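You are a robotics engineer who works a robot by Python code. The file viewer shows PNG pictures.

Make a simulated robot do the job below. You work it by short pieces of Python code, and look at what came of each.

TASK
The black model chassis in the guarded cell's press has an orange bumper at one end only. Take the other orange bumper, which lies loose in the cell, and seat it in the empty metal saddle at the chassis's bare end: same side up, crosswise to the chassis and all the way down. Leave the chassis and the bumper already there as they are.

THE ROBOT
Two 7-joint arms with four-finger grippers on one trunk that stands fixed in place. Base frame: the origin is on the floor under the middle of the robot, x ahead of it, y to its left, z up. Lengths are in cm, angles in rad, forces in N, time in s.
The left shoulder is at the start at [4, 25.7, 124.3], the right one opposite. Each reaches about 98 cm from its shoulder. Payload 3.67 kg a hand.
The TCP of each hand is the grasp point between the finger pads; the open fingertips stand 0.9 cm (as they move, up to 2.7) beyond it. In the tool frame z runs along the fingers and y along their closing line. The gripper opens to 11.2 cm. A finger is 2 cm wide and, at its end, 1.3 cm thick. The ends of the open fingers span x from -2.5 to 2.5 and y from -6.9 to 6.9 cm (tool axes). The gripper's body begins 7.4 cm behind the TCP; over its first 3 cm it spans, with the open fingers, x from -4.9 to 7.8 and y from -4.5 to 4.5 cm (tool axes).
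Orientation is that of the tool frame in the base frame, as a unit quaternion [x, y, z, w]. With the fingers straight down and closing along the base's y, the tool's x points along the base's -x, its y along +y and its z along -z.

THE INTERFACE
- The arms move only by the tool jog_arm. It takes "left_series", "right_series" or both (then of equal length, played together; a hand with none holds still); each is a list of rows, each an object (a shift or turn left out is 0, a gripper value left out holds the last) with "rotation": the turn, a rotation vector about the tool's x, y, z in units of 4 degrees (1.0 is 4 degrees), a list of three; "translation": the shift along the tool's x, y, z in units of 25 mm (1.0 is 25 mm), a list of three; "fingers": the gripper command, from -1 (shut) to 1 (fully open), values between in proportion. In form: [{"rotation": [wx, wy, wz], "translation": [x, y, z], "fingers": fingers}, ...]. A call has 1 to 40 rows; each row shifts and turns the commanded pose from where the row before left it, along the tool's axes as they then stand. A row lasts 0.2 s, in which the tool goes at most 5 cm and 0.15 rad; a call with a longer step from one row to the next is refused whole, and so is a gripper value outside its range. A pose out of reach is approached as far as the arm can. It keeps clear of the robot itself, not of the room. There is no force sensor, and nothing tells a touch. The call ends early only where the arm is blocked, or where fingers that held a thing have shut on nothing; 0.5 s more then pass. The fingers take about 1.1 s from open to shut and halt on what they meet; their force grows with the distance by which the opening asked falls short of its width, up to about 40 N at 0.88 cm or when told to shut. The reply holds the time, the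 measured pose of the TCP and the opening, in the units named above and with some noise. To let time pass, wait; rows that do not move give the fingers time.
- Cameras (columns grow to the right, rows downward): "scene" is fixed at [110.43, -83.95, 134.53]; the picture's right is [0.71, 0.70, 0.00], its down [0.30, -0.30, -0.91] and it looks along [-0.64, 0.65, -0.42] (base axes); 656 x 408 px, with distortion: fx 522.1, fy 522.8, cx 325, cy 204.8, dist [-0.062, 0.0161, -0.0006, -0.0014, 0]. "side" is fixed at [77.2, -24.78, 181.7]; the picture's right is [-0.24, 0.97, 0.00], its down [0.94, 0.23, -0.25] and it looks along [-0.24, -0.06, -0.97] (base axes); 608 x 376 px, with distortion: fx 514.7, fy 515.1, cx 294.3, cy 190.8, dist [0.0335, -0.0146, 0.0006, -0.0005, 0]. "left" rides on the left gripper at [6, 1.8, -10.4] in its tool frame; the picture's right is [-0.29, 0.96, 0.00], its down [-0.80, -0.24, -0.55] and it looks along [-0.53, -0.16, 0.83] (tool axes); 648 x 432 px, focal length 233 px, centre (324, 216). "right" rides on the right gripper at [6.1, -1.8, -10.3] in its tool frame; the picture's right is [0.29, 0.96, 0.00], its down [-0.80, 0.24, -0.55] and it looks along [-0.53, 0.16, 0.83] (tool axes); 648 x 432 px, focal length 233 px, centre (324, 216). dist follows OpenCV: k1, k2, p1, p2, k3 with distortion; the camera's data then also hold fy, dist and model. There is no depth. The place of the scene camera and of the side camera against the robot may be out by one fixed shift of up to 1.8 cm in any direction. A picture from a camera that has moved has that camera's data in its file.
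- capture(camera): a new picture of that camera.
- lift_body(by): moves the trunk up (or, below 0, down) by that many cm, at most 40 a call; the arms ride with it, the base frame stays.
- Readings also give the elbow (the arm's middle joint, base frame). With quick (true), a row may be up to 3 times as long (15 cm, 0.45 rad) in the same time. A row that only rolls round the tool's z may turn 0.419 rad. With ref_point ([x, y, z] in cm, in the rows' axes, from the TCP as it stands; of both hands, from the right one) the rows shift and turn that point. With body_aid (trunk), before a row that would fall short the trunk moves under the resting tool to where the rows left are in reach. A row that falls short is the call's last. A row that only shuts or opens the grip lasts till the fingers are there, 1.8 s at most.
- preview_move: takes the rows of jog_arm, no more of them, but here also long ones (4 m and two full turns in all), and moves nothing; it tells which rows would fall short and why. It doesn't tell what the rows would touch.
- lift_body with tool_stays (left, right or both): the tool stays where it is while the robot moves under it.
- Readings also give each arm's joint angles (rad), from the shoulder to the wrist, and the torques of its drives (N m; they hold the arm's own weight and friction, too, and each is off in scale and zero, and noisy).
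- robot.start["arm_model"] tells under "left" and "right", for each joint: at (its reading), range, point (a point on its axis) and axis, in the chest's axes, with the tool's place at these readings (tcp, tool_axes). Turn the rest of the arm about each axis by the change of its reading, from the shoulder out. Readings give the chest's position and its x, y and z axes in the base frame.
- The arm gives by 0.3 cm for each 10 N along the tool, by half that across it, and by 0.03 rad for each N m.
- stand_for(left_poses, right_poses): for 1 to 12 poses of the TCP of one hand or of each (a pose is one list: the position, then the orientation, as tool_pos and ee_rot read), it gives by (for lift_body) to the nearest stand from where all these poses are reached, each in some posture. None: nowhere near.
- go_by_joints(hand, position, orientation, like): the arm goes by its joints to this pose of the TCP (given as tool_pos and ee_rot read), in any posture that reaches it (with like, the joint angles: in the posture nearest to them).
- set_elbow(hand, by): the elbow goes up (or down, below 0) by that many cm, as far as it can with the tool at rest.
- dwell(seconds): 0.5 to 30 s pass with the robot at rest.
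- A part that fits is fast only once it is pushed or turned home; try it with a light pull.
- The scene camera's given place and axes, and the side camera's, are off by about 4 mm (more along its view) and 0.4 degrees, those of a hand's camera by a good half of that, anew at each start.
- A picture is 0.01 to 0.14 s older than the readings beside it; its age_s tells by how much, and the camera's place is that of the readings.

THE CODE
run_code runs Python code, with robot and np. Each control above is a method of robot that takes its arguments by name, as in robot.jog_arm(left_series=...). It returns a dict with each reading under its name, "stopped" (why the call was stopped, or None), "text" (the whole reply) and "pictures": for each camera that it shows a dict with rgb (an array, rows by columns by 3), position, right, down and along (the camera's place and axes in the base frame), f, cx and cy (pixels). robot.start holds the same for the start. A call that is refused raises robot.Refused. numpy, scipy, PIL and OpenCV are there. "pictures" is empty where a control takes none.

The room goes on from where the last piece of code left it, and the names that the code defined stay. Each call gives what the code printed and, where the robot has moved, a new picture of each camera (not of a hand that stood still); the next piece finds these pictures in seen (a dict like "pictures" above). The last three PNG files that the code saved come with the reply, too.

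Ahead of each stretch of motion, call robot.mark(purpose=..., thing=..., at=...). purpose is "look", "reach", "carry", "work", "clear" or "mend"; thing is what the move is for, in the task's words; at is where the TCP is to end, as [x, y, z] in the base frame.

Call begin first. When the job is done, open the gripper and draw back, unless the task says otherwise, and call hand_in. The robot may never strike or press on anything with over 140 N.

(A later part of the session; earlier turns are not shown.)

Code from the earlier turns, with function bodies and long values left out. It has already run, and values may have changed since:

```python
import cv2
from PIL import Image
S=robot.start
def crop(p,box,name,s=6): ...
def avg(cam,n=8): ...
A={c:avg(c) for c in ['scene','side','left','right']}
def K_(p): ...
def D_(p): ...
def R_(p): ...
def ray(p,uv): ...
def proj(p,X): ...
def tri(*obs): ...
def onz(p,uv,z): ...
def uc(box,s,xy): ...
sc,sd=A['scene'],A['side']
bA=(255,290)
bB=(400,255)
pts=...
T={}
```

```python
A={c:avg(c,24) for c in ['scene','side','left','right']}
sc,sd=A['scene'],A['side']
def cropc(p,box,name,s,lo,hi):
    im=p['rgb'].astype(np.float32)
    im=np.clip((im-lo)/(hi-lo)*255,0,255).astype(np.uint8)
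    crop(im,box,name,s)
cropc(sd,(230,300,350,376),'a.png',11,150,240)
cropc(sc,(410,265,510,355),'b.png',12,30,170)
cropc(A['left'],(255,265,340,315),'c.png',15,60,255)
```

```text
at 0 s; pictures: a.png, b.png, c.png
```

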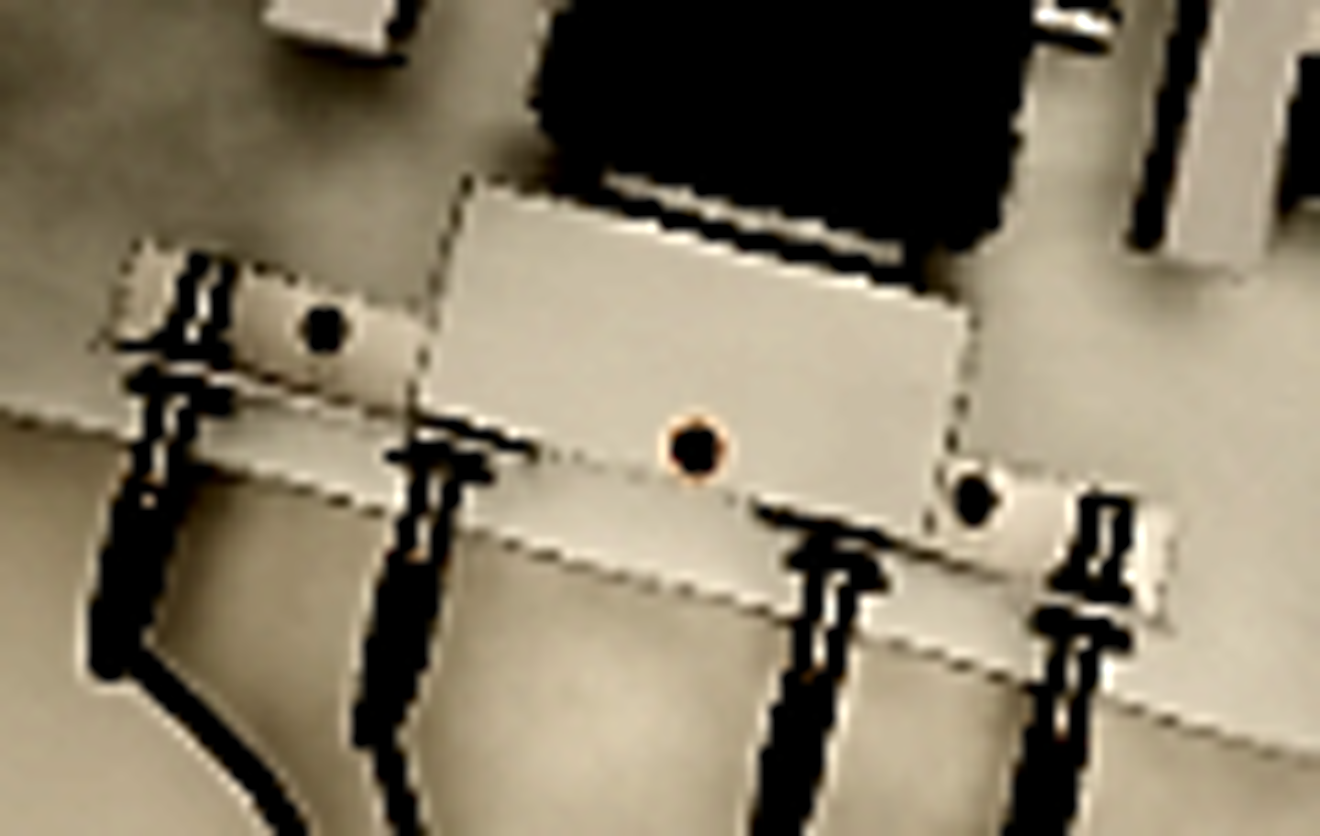

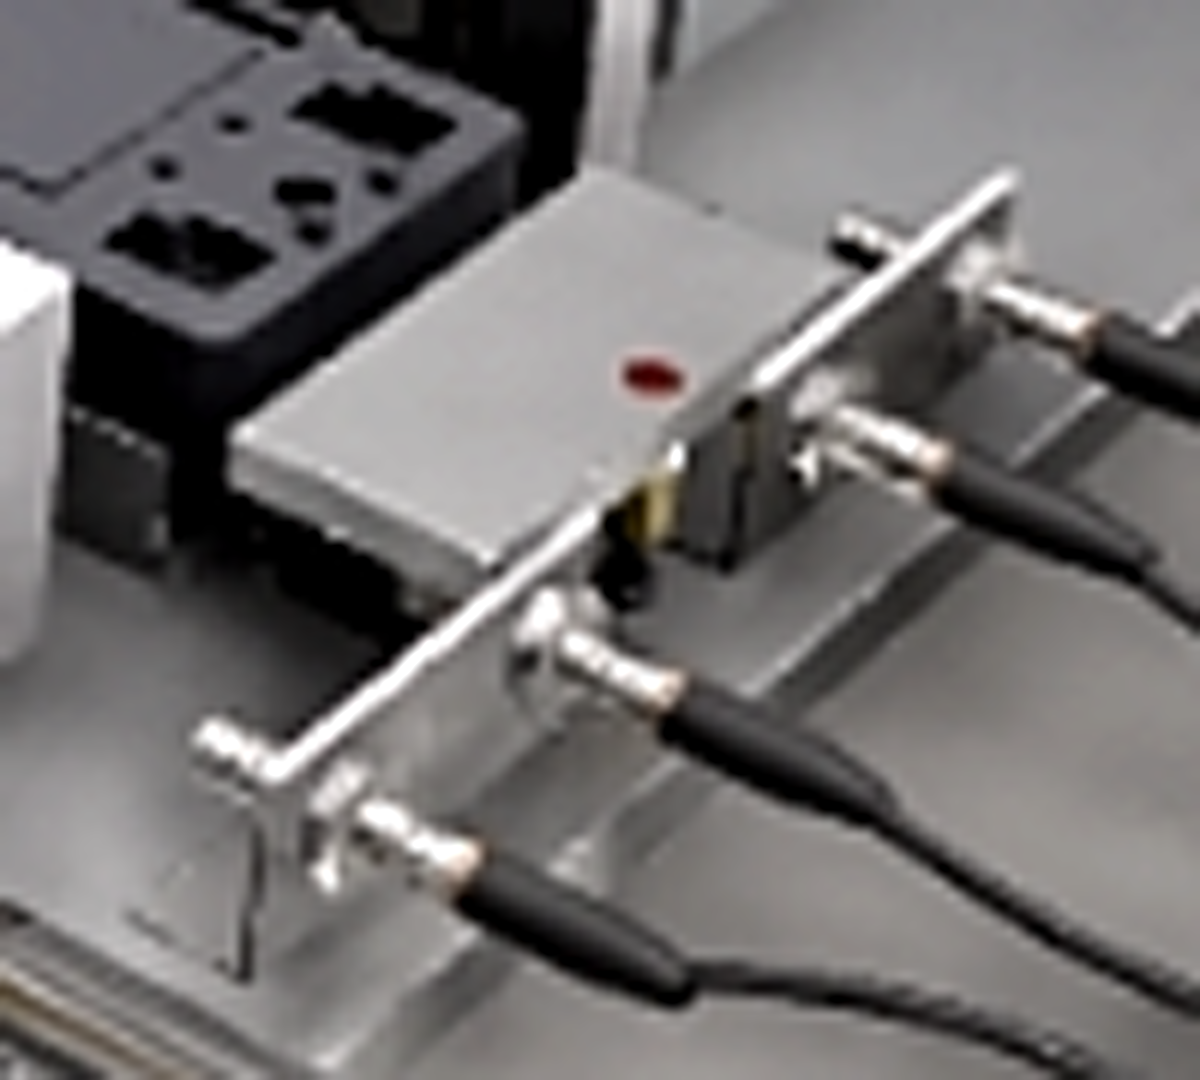

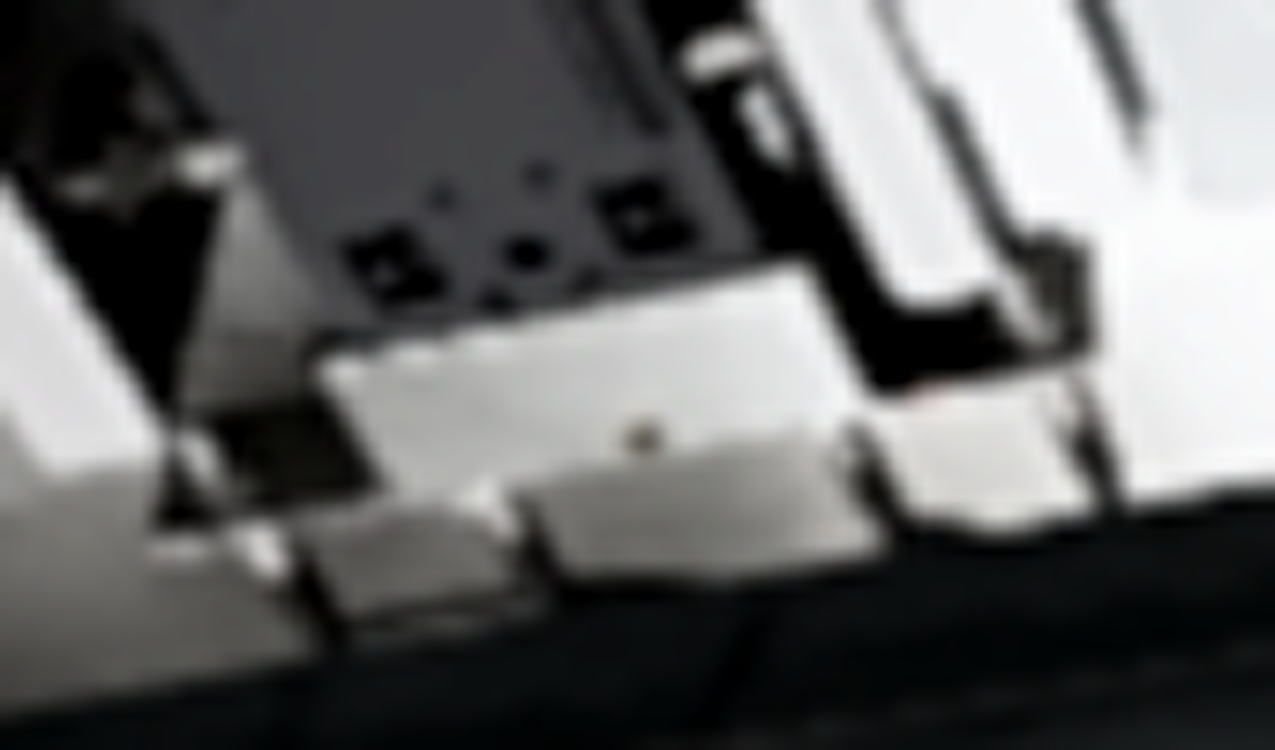

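```python
b1=(110,180);b2=(225,268)
pts={
'L_end_far_top':(uc(b1,9,(124,445)),uc(b2,12,(212,800))),
'L_end_near_top':(uc(b1,9,(760,218)),uc(b2,12,(545,108))),
'L_rib1_bot':(uc(b1,9,(405,490)),uc(b2,12,(553,716))),
'L_rib2_bot':(uc(b1,9,(598,418)),uc(b2,12,(642,500))),
'L_pl_c1':(uc(b1,9,(362,487)),uc(b2,12,(550,560))),
'L_pl_c2':(uc(b1,9,(592,398)),uc(b2,12,(655,315))),
'L_pl_c0':(uc(b1,9,(287,452)),uc(b2,12,(412,612))),
'L_pl_c3':(uc(b1,9,(628,325)),uc(b2,12,(582,240))),
'L_pl_in0':(uc(b1,9,(274,412)),uc(b2,12,(328,607))),
'L_pl_in3':(uc(b1,9,(615,290)),uc(b2,12,(507,237))),
'N_endR_top':(uc((280,172),13,(160,178)),uc((290,205),13,(250,458))),
'N_endL_top':(uc((280,172),13,(1055,392)),uc((290,205),13,(895,148))),
'N_stepR':(uc((280,172),13,(418,178)),uc((290,205),13,(400,325))),
'N_plR':(uc((280,172),13,(340,482)),uc((290,205),13,(615,560))),
'N_plL':(uc((280,172),13,(755,582)),uc((290,205),13,(903,410))),
'br_L':(uc((230,300),11,(1160,622)),uc((410,265),12,(1012,175))),
'br_R':(uc((230,300),11,(105,355)),uc((410,265),12,(275,770))),
'br_Li':(uc((230,300),11,(755,522)),uc((410,265),12,(755,385))),
'br_Ri':(uc((230,300),11,(535,462)),uc((410,265),12,(595,515))),
}
for k,(a,b) in pts.items():
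    T[k],e=tri((sd,a),(sc,b));print(k,T[k],e)
print('bar bottom near', onz(sc,uc((290,205),13,(268,610)),89.7))
print('strip', [onz(sd,uc(bA,12,p),88) for p in [(355,315),(690,400),(355,338),(688,420),(360,292)]])
print('chassis end',onz(sd,uc(bA,12,(720,385)),90.1),onz(sd,uc(bA,12,(330,282)),90.1))
# hand camera agreement
for c in ['left','right']:
    print(c,{k:proj(A[c],T[k])[0] for k in ['red','ch_bighole','ch_big2','ob_h1','ob_h2','b_h1','b_h2','p_h1','p_h2','cyl_h']})
print('left obs',[uc((215,190),8,p) for p in [(665,833),(601,735),(375,331),(288,261),(345,242)]])
print('right obs',[uc((225,190),6,p) for p in [(870,671),(923,600),(228,432),(277,418),(389,202),(143,312),(507,333)]])
for x in [76,78,80]:
    print(x,robot.stand_for(right_poses=[[x,-24.5,92.5,0.7071,0.7071,0,0]])['text'],robot.stand_for(right_poses=[[x,-24.5,92.5,-0.7071,0.7071,0,0]])['text'])
```

```text
L_end_far_top [ 69.29 -56.37  95.29] [0.35, 0.35]
L_end_near_top [ 62.2  -46.11  95.28] [0.29, 0.29]
L_rib1_bot [ 68.66 -51.63  93.29] [0.34, 0.34]
L_rib2_bot [ 66.43 -48.48  93.23] [0.34, 0.34]
L_pl_c1 [ 68.99 -51.77  95.53] [0.31, 0.31]
L_pl_c2 [ 66.36 -48.11  95.45] [0.33, 0.33]
L_pl_c0 [ 68.69 -53.32  95.55] [0.3, 0.3]
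L_pl_c3 [ 64.86 -47.84  95.57] [0.32, 0.32]
L_pl_in0 [ 68.   -53.82  95.51] [0.28, 0.28]
L_pl_in3 [ 64.23 -48.32  95.53] [0.27, 0.27]
N_endR_top [ 54.04 -30.86  91.86] [0.23, 0.23]
N_endL_top [ 54.04 -18.17  91.86] [0.23, 0.23]
N_stepR [ 53.28 -27.37  92.22] [0.24, 0.24]
N_plR [ 57.32 -27.46  90.27] [0.27, 0.27]
N_plL [ 57.24 -21.55  90.16] [0.21, 0.21]
br_L [ 80.96 -16.64  89.57] [0.31, 0.31]
br_R [ 80.97 -33.57  89.57] [0.24, 0.24]
br_Li [ 80.98 -23.1   89.53] [0.25, 0.25]
br_Ri [ 80.92 -26.65  89.41] [0.23, 0.23]
bar bottom near [ 54.58 -30.78  89.7 ]
strip [array([ 76.32, -26.85,  88.  ]), array([ 76.31, -21.78,  88.  ]), array([ 76.63, -26.76,  88.  ]), array([ 76.59, -21.74,  88.  ]), array([ 75.98, -26.85,  88.  ])]
chassis end [ 76.02 -21.48  90.1 ] [ 75.98 -27.26  90.1 ]
left {'red': array([297.1 , 293.82]), 'ch_bighole': array([289.5 , 280.94]), 'ch_big2': array([260.53, 228.52]), 'ob_h1': array([249.19, 220.26]), 'ob_h2': array([256.89, 218.15]), 'b_h1': array([157.91, 303.3 ]), 'b_h2': array([160.32, 299.52]), 'p_h1': array([150.91, 267.27]), 'p_h2': array([145.62, 291.81]), 'cyl_h': array([184.06, 275.01])}
right {'red': array([372.55, 303.69]), 'ch_bighole': array([382.12, 291.27]), 'ch_big2': array([416.69, 239.87]), 'ob_h1': array([417.56, 228.78]), 'ob_h2': array([425.27, 230.67]), 'b_h1': array([265.57, 262.15]), 'b_h2': array([274.05, 260.01]), 'p_h1': array([293.34, 222.69]), 'p_h2': array([251.11, 241.29]), 'cyl_h': array([312.98, 245.54])}
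left obs [(297.6875, 293.6875), (289.6875, 281.4375), (261.4375, 230.9375), (250.5625, 222.1875), (257.6875, 219.8125)]
right obs [(369.58333333333337, 301.4166666666667), (378.41666666666663, 289.5833333333333), (262.5833333333333, 261.5833333333333), (270.75, 259.25), (289.4166666666667, 223.25), (248.41666666666666, 241.58333333333334), (309.0833333333333, 245.08333333333334)]
76 by: None by: None
78 by: None by: None
80 by: None by: None
at 0 s; pictures: scene, side
```

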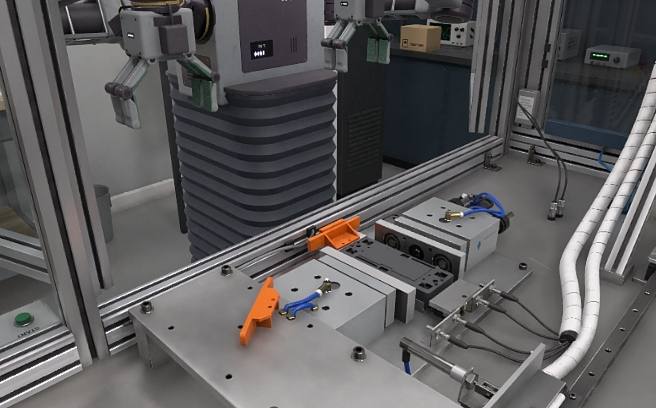

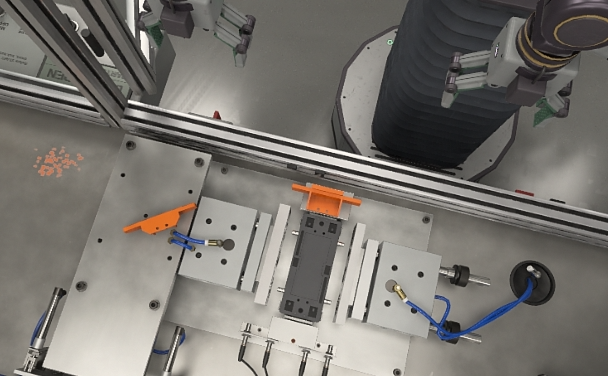

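```python
def cropg(p,box,name,s,g=0.5):
    im=(255*(p['rgb']/255.)**g).astype(np.uint8)
    x0,y0,x1,y1=box
    c=cv2.resize(np.ascontiguousarray(im[y0:y1,x0:x1]),None,fx=s,fy=s,interpolation=cv2.INTER_LANCZOS4)
    Image.fromarray(c).save(name)
cropg(sc,(405,270,490,335),'a.png',15,0.5)
cropg(A['right'],(380,192,445,245),'b.png',16,0.8)
cropg(A['left'],(220,188,300,245),'c.png',15,0.8)
```

```text
at 0 s; pictures: a.png, b.png, c.png
```

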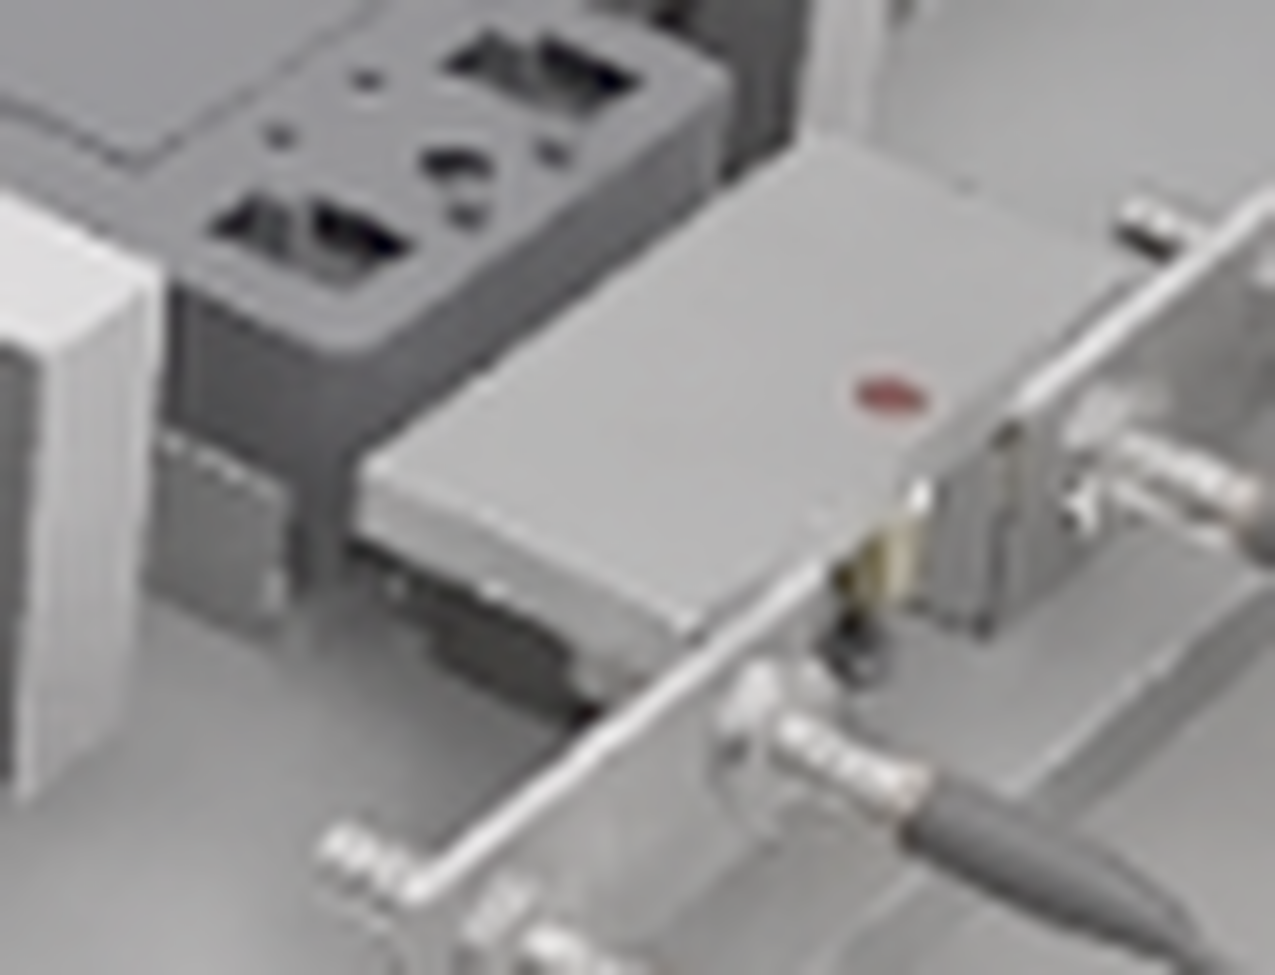

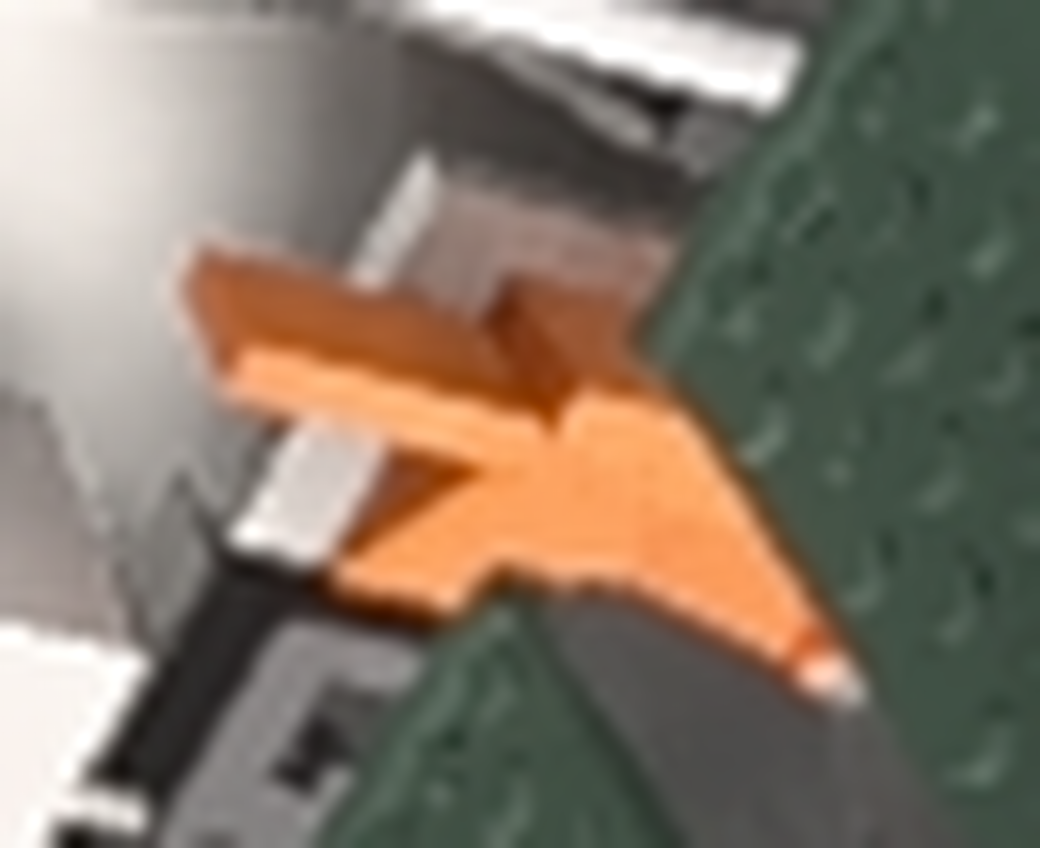

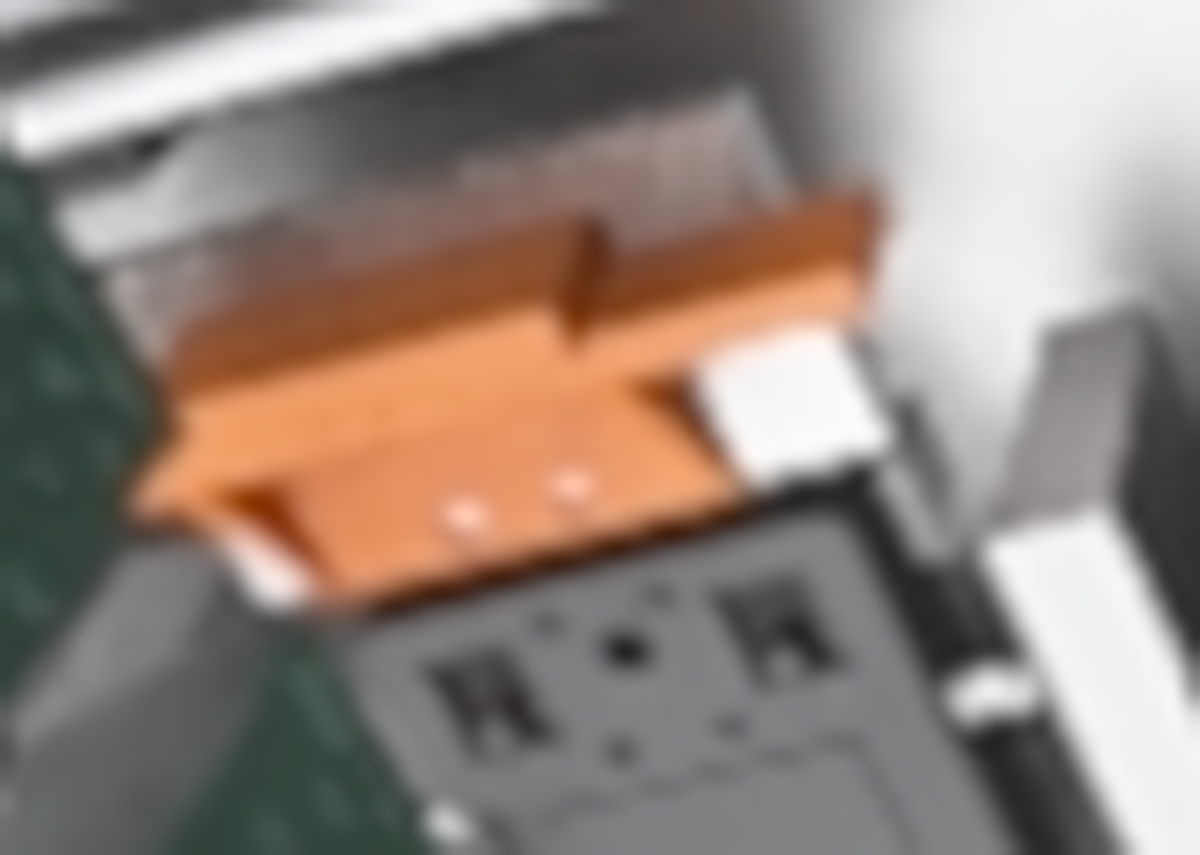

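```python
def ortho(p,xr,yr,z,ppc=40,grid=1,g=1.0):
    xs=np.arange(xr[0],xr[1],1/ppc);ys=np.arange(yr[0],yr[1],1/ppc)
    X,Y=np.meshgrid(xs,ys,indexing='ij')
    W=np.stack([X,Y,np.full_like(X,z)],-1).reshape(-1,3)
    Xc=(W-p['position'])@R_(p).T
    a=Xc[:,0]/Xc[:,2];b=Xc[:,1]/Xc[:,2];r2=a*a+b*b;k1,k2,p1,p2,k3=D_(p)
    f=1+k1*r2+k2*r2**2+k3*r2**3
    u=(a*f+2*p1*a*b+p2*(r2+2*a*a))*p['f']+p['cx'];v=(b*f+p1*(r2+2*b*b)+2*p2*a*b)*p.get('fy',p['f'])+p['cy']
    im=(255*(p['rgb']/255.)**g).astype(np.uint8)
    o=cv2.remap(im,u.reshape(X.shape).astype(np.float32),v.reshape(X.shape).astype(np.float32),cv2.INTER_CUBIC)
    if grid:
        for x in range(int(np.ceil(xr[0])),int(xr[1])+1):
            r=int(round((x-xr[0])*ppc));cv2.putText(o,str(x),(2,r+4),0,0.45,(255,255,0),1)
            for y in range(int(np.ceil(yr[0])),int(np.floor(yr[1]))+1):
                c=int(round((y-yr[0])*ppc));cv2.circle(o,(c,r),1,(0,200,255),-1)
        for y in range(int(np.ceil(yr[0])),int(np.floor(yr[1]))+1):
            c=int(round((y-yr[0])*ppc));cv2.putText(o,str(y),(c-16,12),0,0.4,(255,255,0),1)
    return o
Image.fromarray(ortho(sd,(48,85),(-37,-12),89.75,36,g=0.8)).save('a.png')
crop(A['right'],(0,0,648,432),'b.png',2.3)
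crop(A['left'],(0,0,648,432),'c.png',2.3)
```

```text
at 0 s; pictures: a.png, b.png, c.png
```

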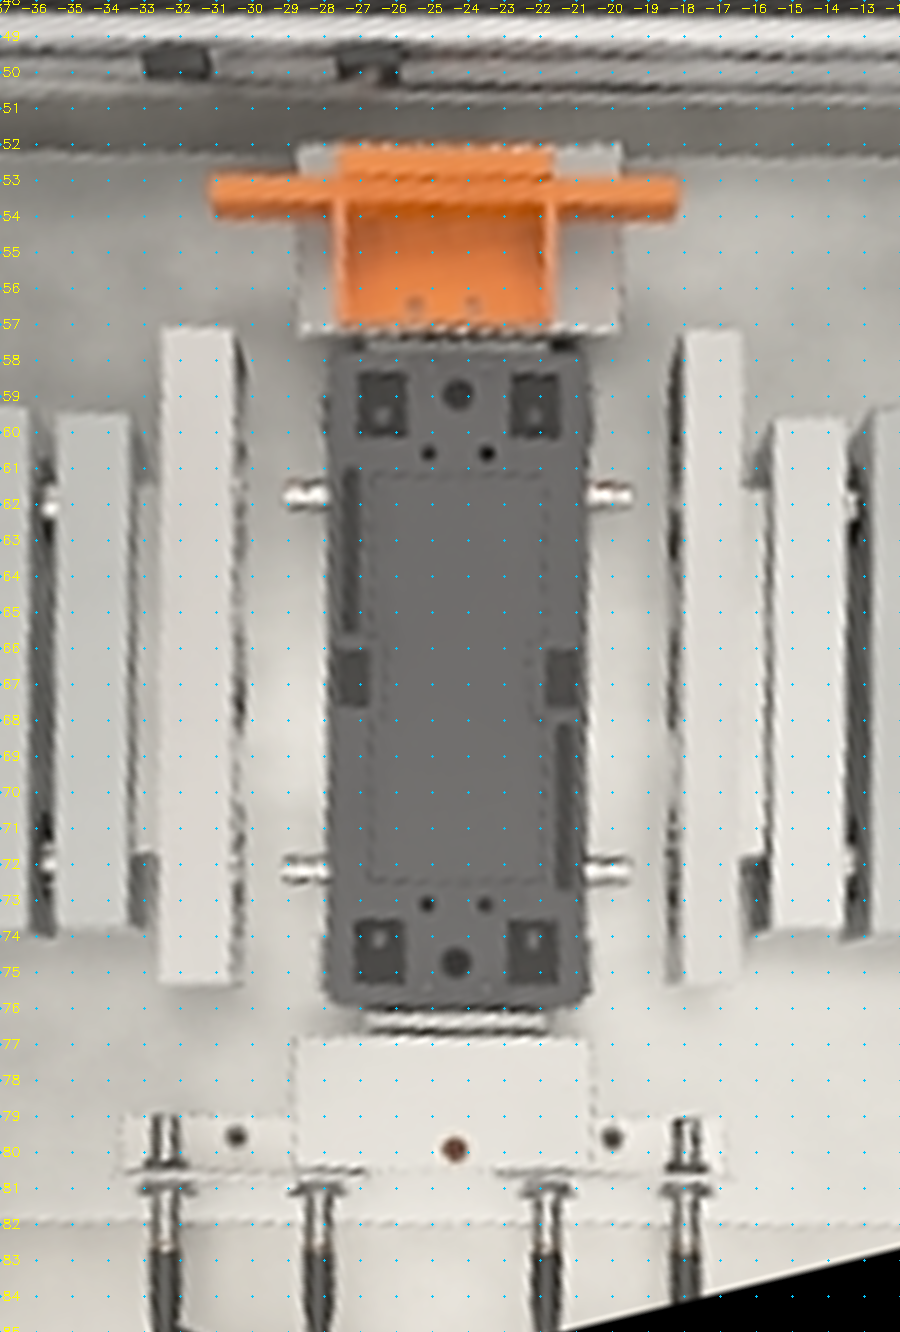

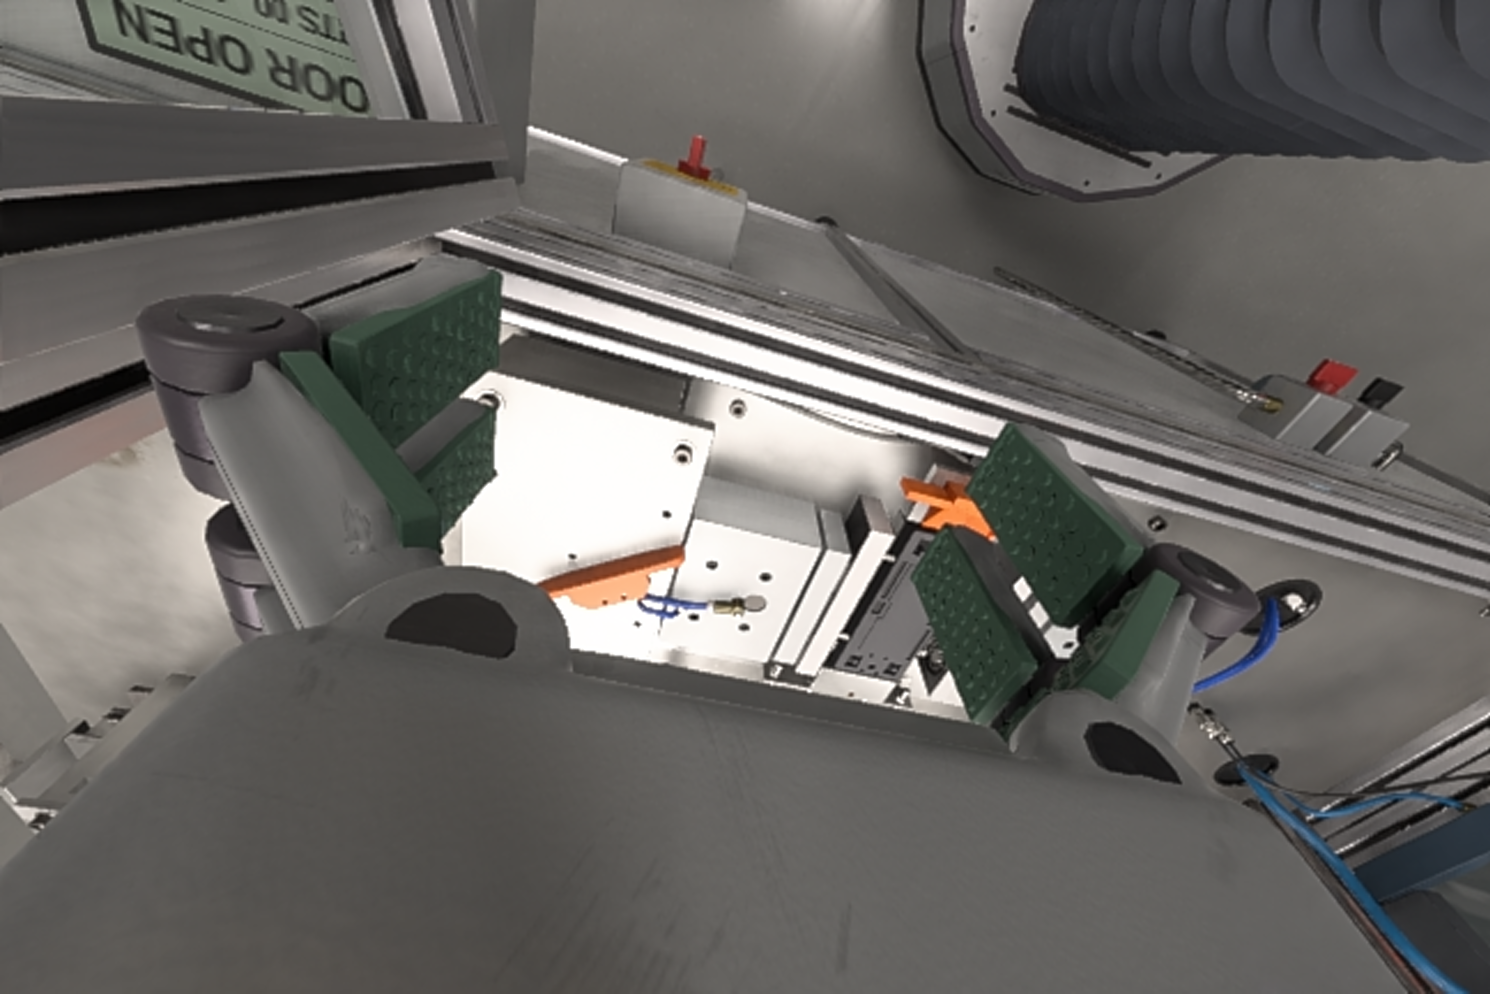

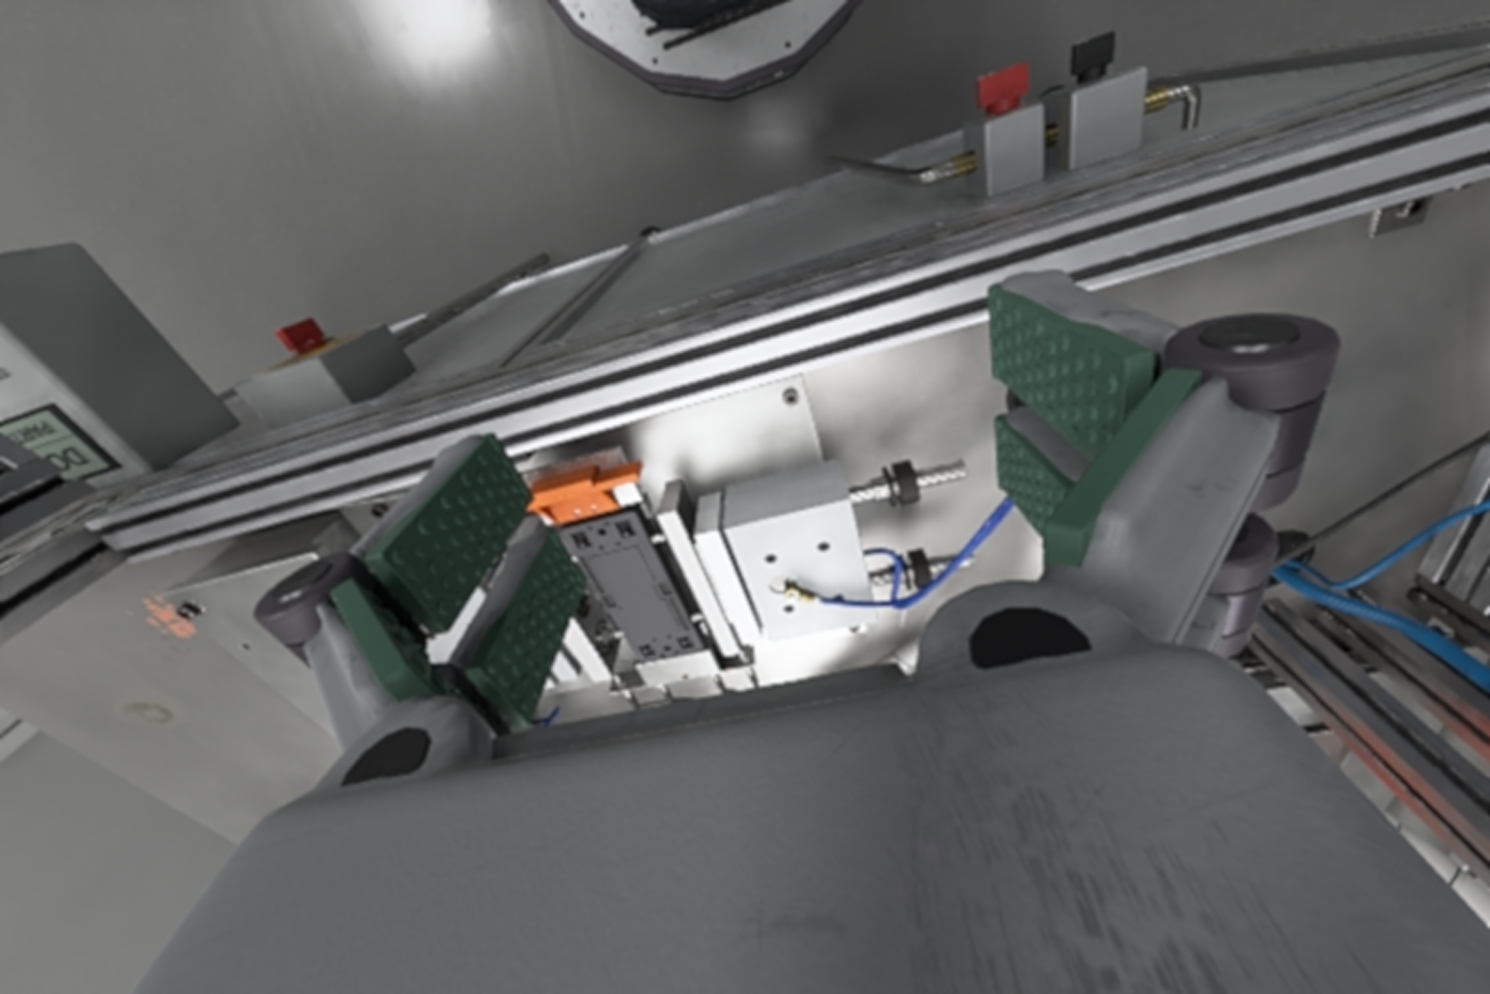

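```python
from scipy.optimize import least_squares
from scipy.spatial.transform import Rotation as Rot
def blob(p,uv,r=3,dark=True):
    g=p['rgb'].astype(float).mean(2)
    u,v=uv
    for it in range(4):
        pat=cv2.getRectSubPix(g.astype(np.float32),(2*r+1,2*r+1),(float(u),float(v)))
        bord=np.concatenate([pat[0],pat[-1],pat[:,0],pat[:,-1]])
        w=(np.median(bord)-pat) if dark else (pat-np.median(bord))
        w=np.clip(w-0.25*w.max(),0,None)
        yy,xx=np.mgrid[-r:r+1,-r:r+1]
        u+=(w*xx).sum()/w.sum();v+=(w*yy).sum()/w.sum()
    return np.array([u,v])
L_,Rr=A['left'],A['right']
o25=lambda xy:uc((0,0),2.5,xy); o23=lambda xy:uc((0,0),2.3,xy)
rb=lambda xy:uc((225,190),6,xy); lb=lambda xy:uc((215,190),8,xy)
OBS={
'red':{'side':(uc(bA,12,(457,608)),4),'scene':(uc(bB,10,(643,413)),4),'left':(lb((665,833)),0),'right':(rb((870,671)),2)},
'big1':{'side':(uc(bA,12,(548,245)),4),'scene':(uc(bB,10,(353,262)),0),'left':(lb((601,735)),2),'right':(rb((923,600)),2)},
'big2':{'side':(uc((250,170),6,(429,321)),4),'scene':(uc((290,205),13,(890,533)),0),'left':(lb((375,331)),3)},
'h1':{'side':(uc(bA,12,(518,120)),3),'scene':(uc(bB,10,(237,240)),2),'left':(lb((557,706)),2),'right':(rb((923,568)),2)},
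'h2':{'side':(uc(bA,12,(627,148)),3),'scene':(uc(bB,10,(294,202)),2),'left':(lb((609,692)),2),'right':(rb((959,578)),2)},
'bh1':{'side':(uc(b1,9,(427,435)),2),'scene':(uc(b2,12,(538,466)),3),'right':(rb((228,432)),0)},
'bh2':{'side':(uc(b1,9,(510,405)),2),'scene':(uc(b2,12,(577,377)),3),'right':(rb((277,418)),0)},
'ph1':{'side':(uc(b1,9,(723,105)),4),'scene':(uc(b2,12,(300,240)),4),'right':(rb((389,202)),3)},
'ph2':{'side':(uc(b1,9,(322,321)),0),'scene':(uc(b2,12,(190,707)),0),'right':(rb((143,312)),3)},
'ph3':{'side':(o25((423,645)),4),'scene':(o25((775,815)),4),'right':(rb((313,488)),3)},
'c1':{'side':(o25((521,552)),5),'scene':(o25((736,724)),5),'right':(rb((507,333)),4)},
'c2':{'side':(o25((584,569)),5),'scene':(o25((793,692)),5),'right':(rb((647,364)),4)},
'c3':{'side':(o25((559,654)),5),'scene':(o25((872,735)),5),'right':(rb((591,496)),4)},
'c4':{'side':(o25((496,638)),4),'scene':(o25((814,770)),5),'right':(rb((459,469)),3)},
'd1':{'side':(o25((986,669)),5),'scene':(o25((1074,538)),4),'left':(o23((770,558)),4)},
'd2':{'side':(o25((1051,686)),5),'scene':(o25((1107,519)),4),'left':(o23((823,546)),4)},
'd3':{'side':(o25((968,758)),5),'scene':(o25((1147,565)),4),'left':(o23((788,609)),3)},
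}
OB={k:{c:(blob(A[c],uv,r) if r else np.array(uv)) for c,(uv,r) in v.items()} for k,v in OBS.items()}
def adj(p,dt,dr):
    q=dict(p);q['position']=np.array(p['position'])+dt
    R=R_(p)@Rot.from_rotvec(dr).as_matrix().T
    q['right'],q['down'],q['along']=R;return q
names=list(OB)
X0=np.array([tri(*[(A[c],uv) for c,uv in OB[k].items()])[0] for k in names])
def unpack(x):
    s=x[:3];C={}
    for i,c in enumerate(['side','scene','left','right']):
        d=x[3+6*i:9+6*i];C[c]=adj(A[c],d[:3]+(s if i<2 else 0),d[3:])
    return C,x[27:].reshape(-1,3)
def res(x):
    C,X=unpack(x);r=[x[:3]/1.0]
    for i in range(4):
        d=x[3+6*i:9+6*i];r+=[d[:3]/(0.3 if i<2 else 0.17),d[3:]/np.radians(0.3 if i<2 else 0.2)]
    for k,Xk in zip(names,X):
        for c,uv in OB[k].items(): r.append((proj(C[c],Xk)[0]-uv)/0.25)
    return np.concatenate(r)
sol=least_squares(res,np.r_[np.zeros(27),X0.ravel()],loss='soft_l1')
C,X=unpack(sol.x);print('shift',sol.x[:3],sol.cost);print(sol.x[3:27].reshape(4,6)*[1,1,1,57.3,57.3,57.3])
for k,x in zip(names,X):print(k,x)
LM=dict(zip(names,X))
zz=LM['red'][2]
Image.fromarray(np.vstack([ortho(C[c],(48,62),(-34,-15),zz,32,g=0.8) for c in ['side','left','right']])).save('a.png')
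Image.fromarray(np.vstack([np.hstack([ortho(C[c],(71,85),(-34,-15),zz,32,g=0.8) for c in cs]) for cs in [['side','scene'],['left','right']]])).save('b.png')
```

```text
shift [ 0.53 -0.63 -0.76] 93.38208258171866
[[ 0.13  0.07 -0.01  0.11 -0.21  0.28]
 [-0.08 -0.13 -0.05  0.13 -0.02 -0.03]
 [-0.15 -0.03  0.02 -0.06  0.05 -0.01]
 [ 0.13  0.05 -0.   -0.05 -0.04 -0.11]]
red [ 81.05 -24.71  89.01]
big1 [ 75.72 -24.72  89.41]
big2 [ 60.02 -24.73  89.41]
h1 [ 74.12 -25.56  89.51]
h2 [ 74.12 -23.9   89.45]
bh1 [ 68.66 -51.49  94.93]
bh2 [ 67.86 -50.15  94.73]
ph1 [ 60.76 -48.58  92.58]
ph2 [ 66.83 -54.78  92.68]
ph3 [ 72.8  -48.57  92.63]
c1 [ 64.97 -44.04  92.11]
c2 [ 64.97 -39.51  92.1 ]
c3 [ 71.1  -39.51  92.12]
c4 [ 71.09 -44.04  92.13]
d1 [ 64.96 -10.85  92.12]
d2 [65.32 -6.22 91.68]
d3 [ 71.09 -10.84  92.14]
at 0 s; pictures: a.png, b.png
```

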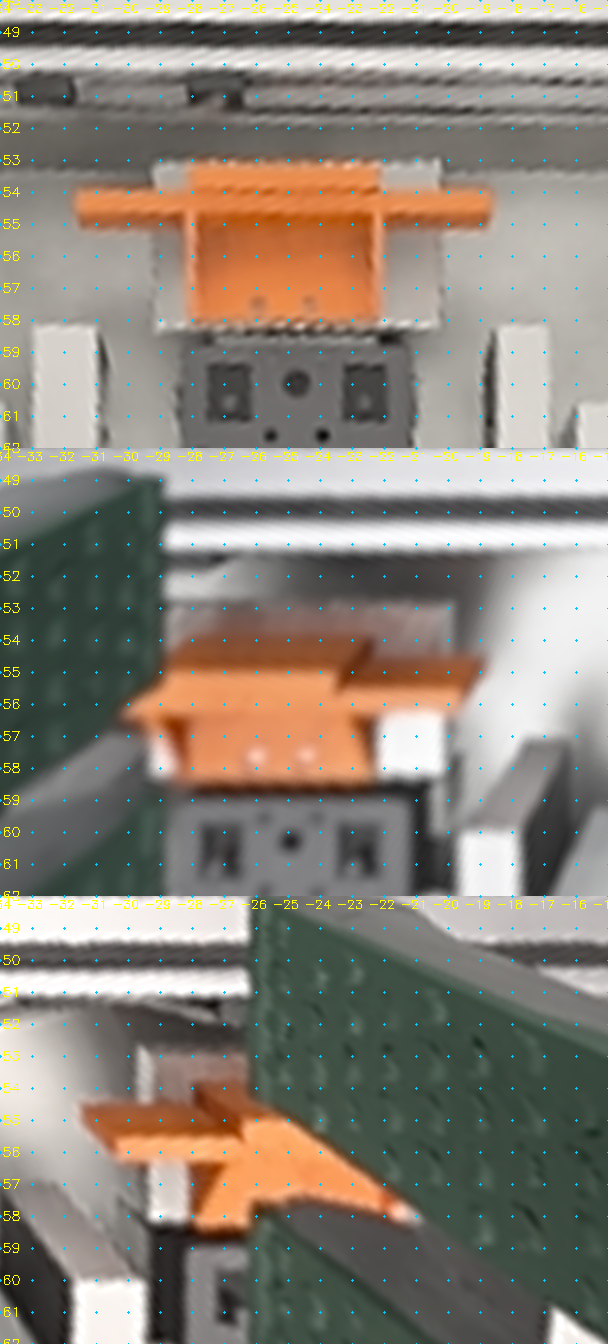

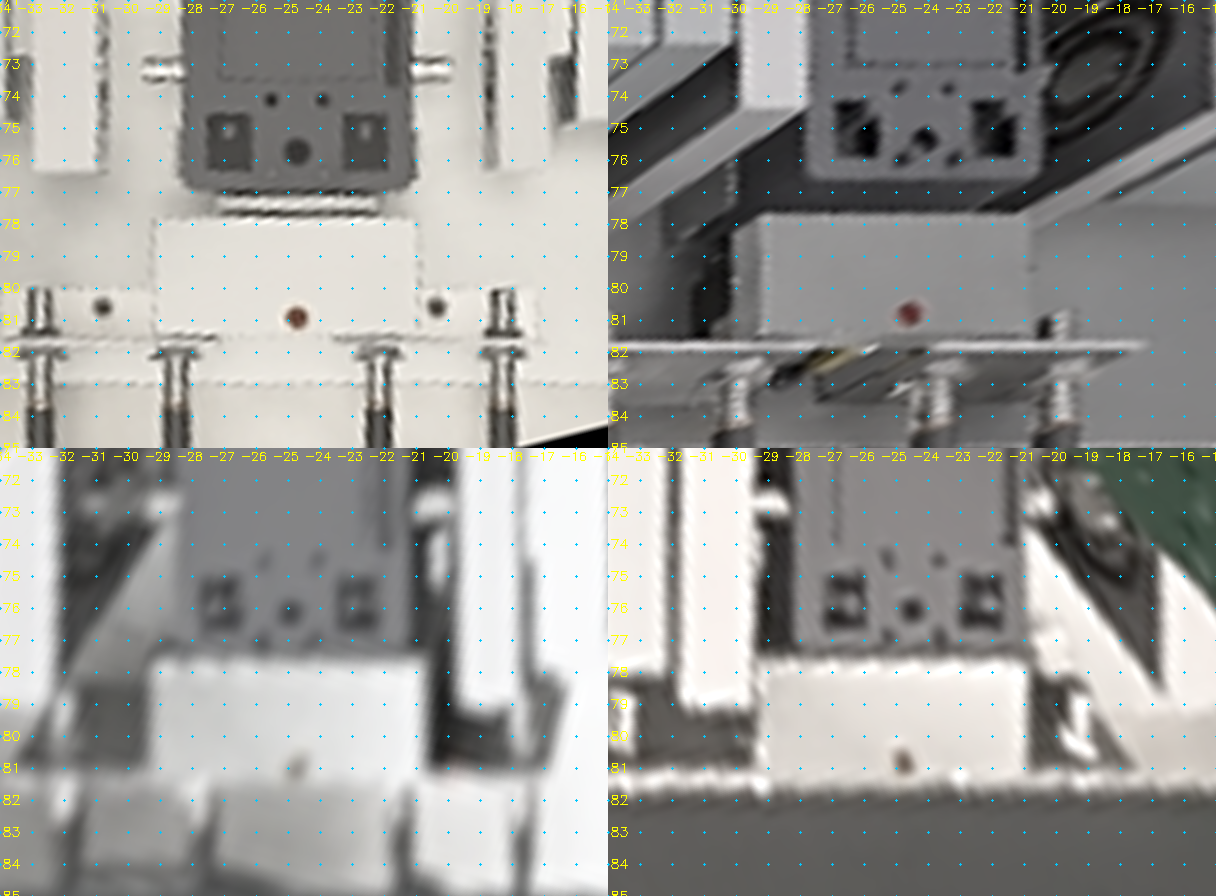

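```python
Cs,Cc=C['side'],C['scene']
T2={}
pts.update({'fit1':(uc(b1,9,(570,473)),uc(b2,12,(700,522))),'fit2':(uc(b1,9,(550,543)),uc(b2,12,(790,582))),
 'ferr':(uc(b1,9,(866,563)),uc((220,200),5,(495,465)))})
for k,(a,b) in pts.items():
    T2[k],e=tri((Cs,a),(Cc,b));print(k,T2[k],e)
Image.fromarray(np.hstack([ortho(C[c],(60,74),(-59,-44),94.9,36) for c in ['side','scene','right']])).save('a.png')
def Rtool(psi,tilt=0):
    # tool x at yaw psi, z down; then tilt (deg) about tool x
    c,s=np.cos(np.radians(psi)),np.sin(np.radians(psi))
    x=np.array([c,s,0]);z=np.array([0,0,-1.]);y=np.cross(z,x)
    return Rot.from_matrix(np.c_[x,y,z])*Rot.from_euler('x',tilt,degrees=True)
print(Rtool(270,10).as_matrix())
for t in [6,8,10,12,14,16,18,20,24]:
    print(t,[robot.stand_for(right_poses=[[79.3,-24.9,z]+list(Rtool(270,t).as_quat())])['text'] for z in (92.7,97)])
p0=np.array(S['right_tool_pos']);R0=Rot.from_quat(S['right_ee_rot'])
def row(pa,Ra,pb,Rb,f=None):
    d={'translation':(Ra.inv().apply(np.array(pb)-pa)/2.5).tolist(),'rotation':(np.degrees((Ra.inv()*Rb).as_rotvec())/4).tolist()}
    if f is not None:d['fingers']=float(f)
    return d
for t in [4,8,12,16]:
    print(t,robot.preview_move(right_series=[row(p0,R0,[79.3,-24.9,92.7],Rtool(270,t))])['text'])
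```

```text
L_end_far_top [ 70.21 -56.96  94.63] [0.03, 0.03]
L_end_near_top [ 63.09 -46.72  94.61] [0.01, 0.01]
L_rib1_bot [ 69.55 -52.21  92.63] [0.02, 0.02]
L_rib2_bot [ 67.32 -49.07  92.57] [0.03, 0.03]
L_pl_c1 [ 69.88 -52.36  94.85] [0.01, 0.01]
L_pl_c2 [ 67.24 -48.7   94.77] [0.03, 0.03]
L_pl_c0 [ 69.59 -53.91  94.88] [0.01, 0.01]
L_pl_c3 [ 65.74 -48.44  94.9 ] [0.01, 0.01]
L_pl_in0 [ 68.91 -54.41  94.84] [0.03, 0.03]
L_pl_in3 [ 65.12 -48.93  94.86] [0.03, 0.03]
N_endR_top [ 54.9  -31.5   91.22] [0.03, 0.03]
N_endL_top [ 54.86 -18.8   91.23] [0.01, 0.01]
N_stepR [ 54.14 -28.01  91.58] [0.01, 0.01]
N_plR [ 58.16 -28.07  89.62] [0.0, 0.0]
N_plL [ 58.06 -22.17  89.53] [0.05, 0.05]
br_L [ 81.68 -17.12  88.88] [0.05, 0.05]
br_R [ 81.75 -34.07  88.87] [0.07, 0.07]
br_Li [ 81.72 -23.58  88.84] [0.03, 0.03]
br_Ri [ 81.67 -27.14  88.71] [0.06, 0.06]
fit1 [ 68.48 -49.19  92.94] [0.01, 0.01]
fit2 [ 69.87 -49.16  92.87] [0.01, 0.01]
ferr [ 68.83 -43.15  93.02] [0.07, 0.07]
[[-0.   -0.98  0.17]
 [-1.    0.   -0.  ]
 [-0.   -0.17 -0.98]]
6 ['by: None', 'by: None']
8 ['by: None', 'by: None']
10 ['by: -10.0', 'by: -10.0']
12 ['by: -10.0', 'by: 0.0']
14 ['by: -10.0', 'by: 0.0']
16 ['by: -10.0', 'by: 0.0']
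18 ['by: -10.0', 'by: 0.0']
20 ['by: -10.0', 'by: 0.0']
24 ['by: -10.0', 'by: 0.0']
4 every row is in reach
8 every row is in reach
12 every row is in reach
16 every row is in reach
at 0 s; pictures: scene, side, a.png
```

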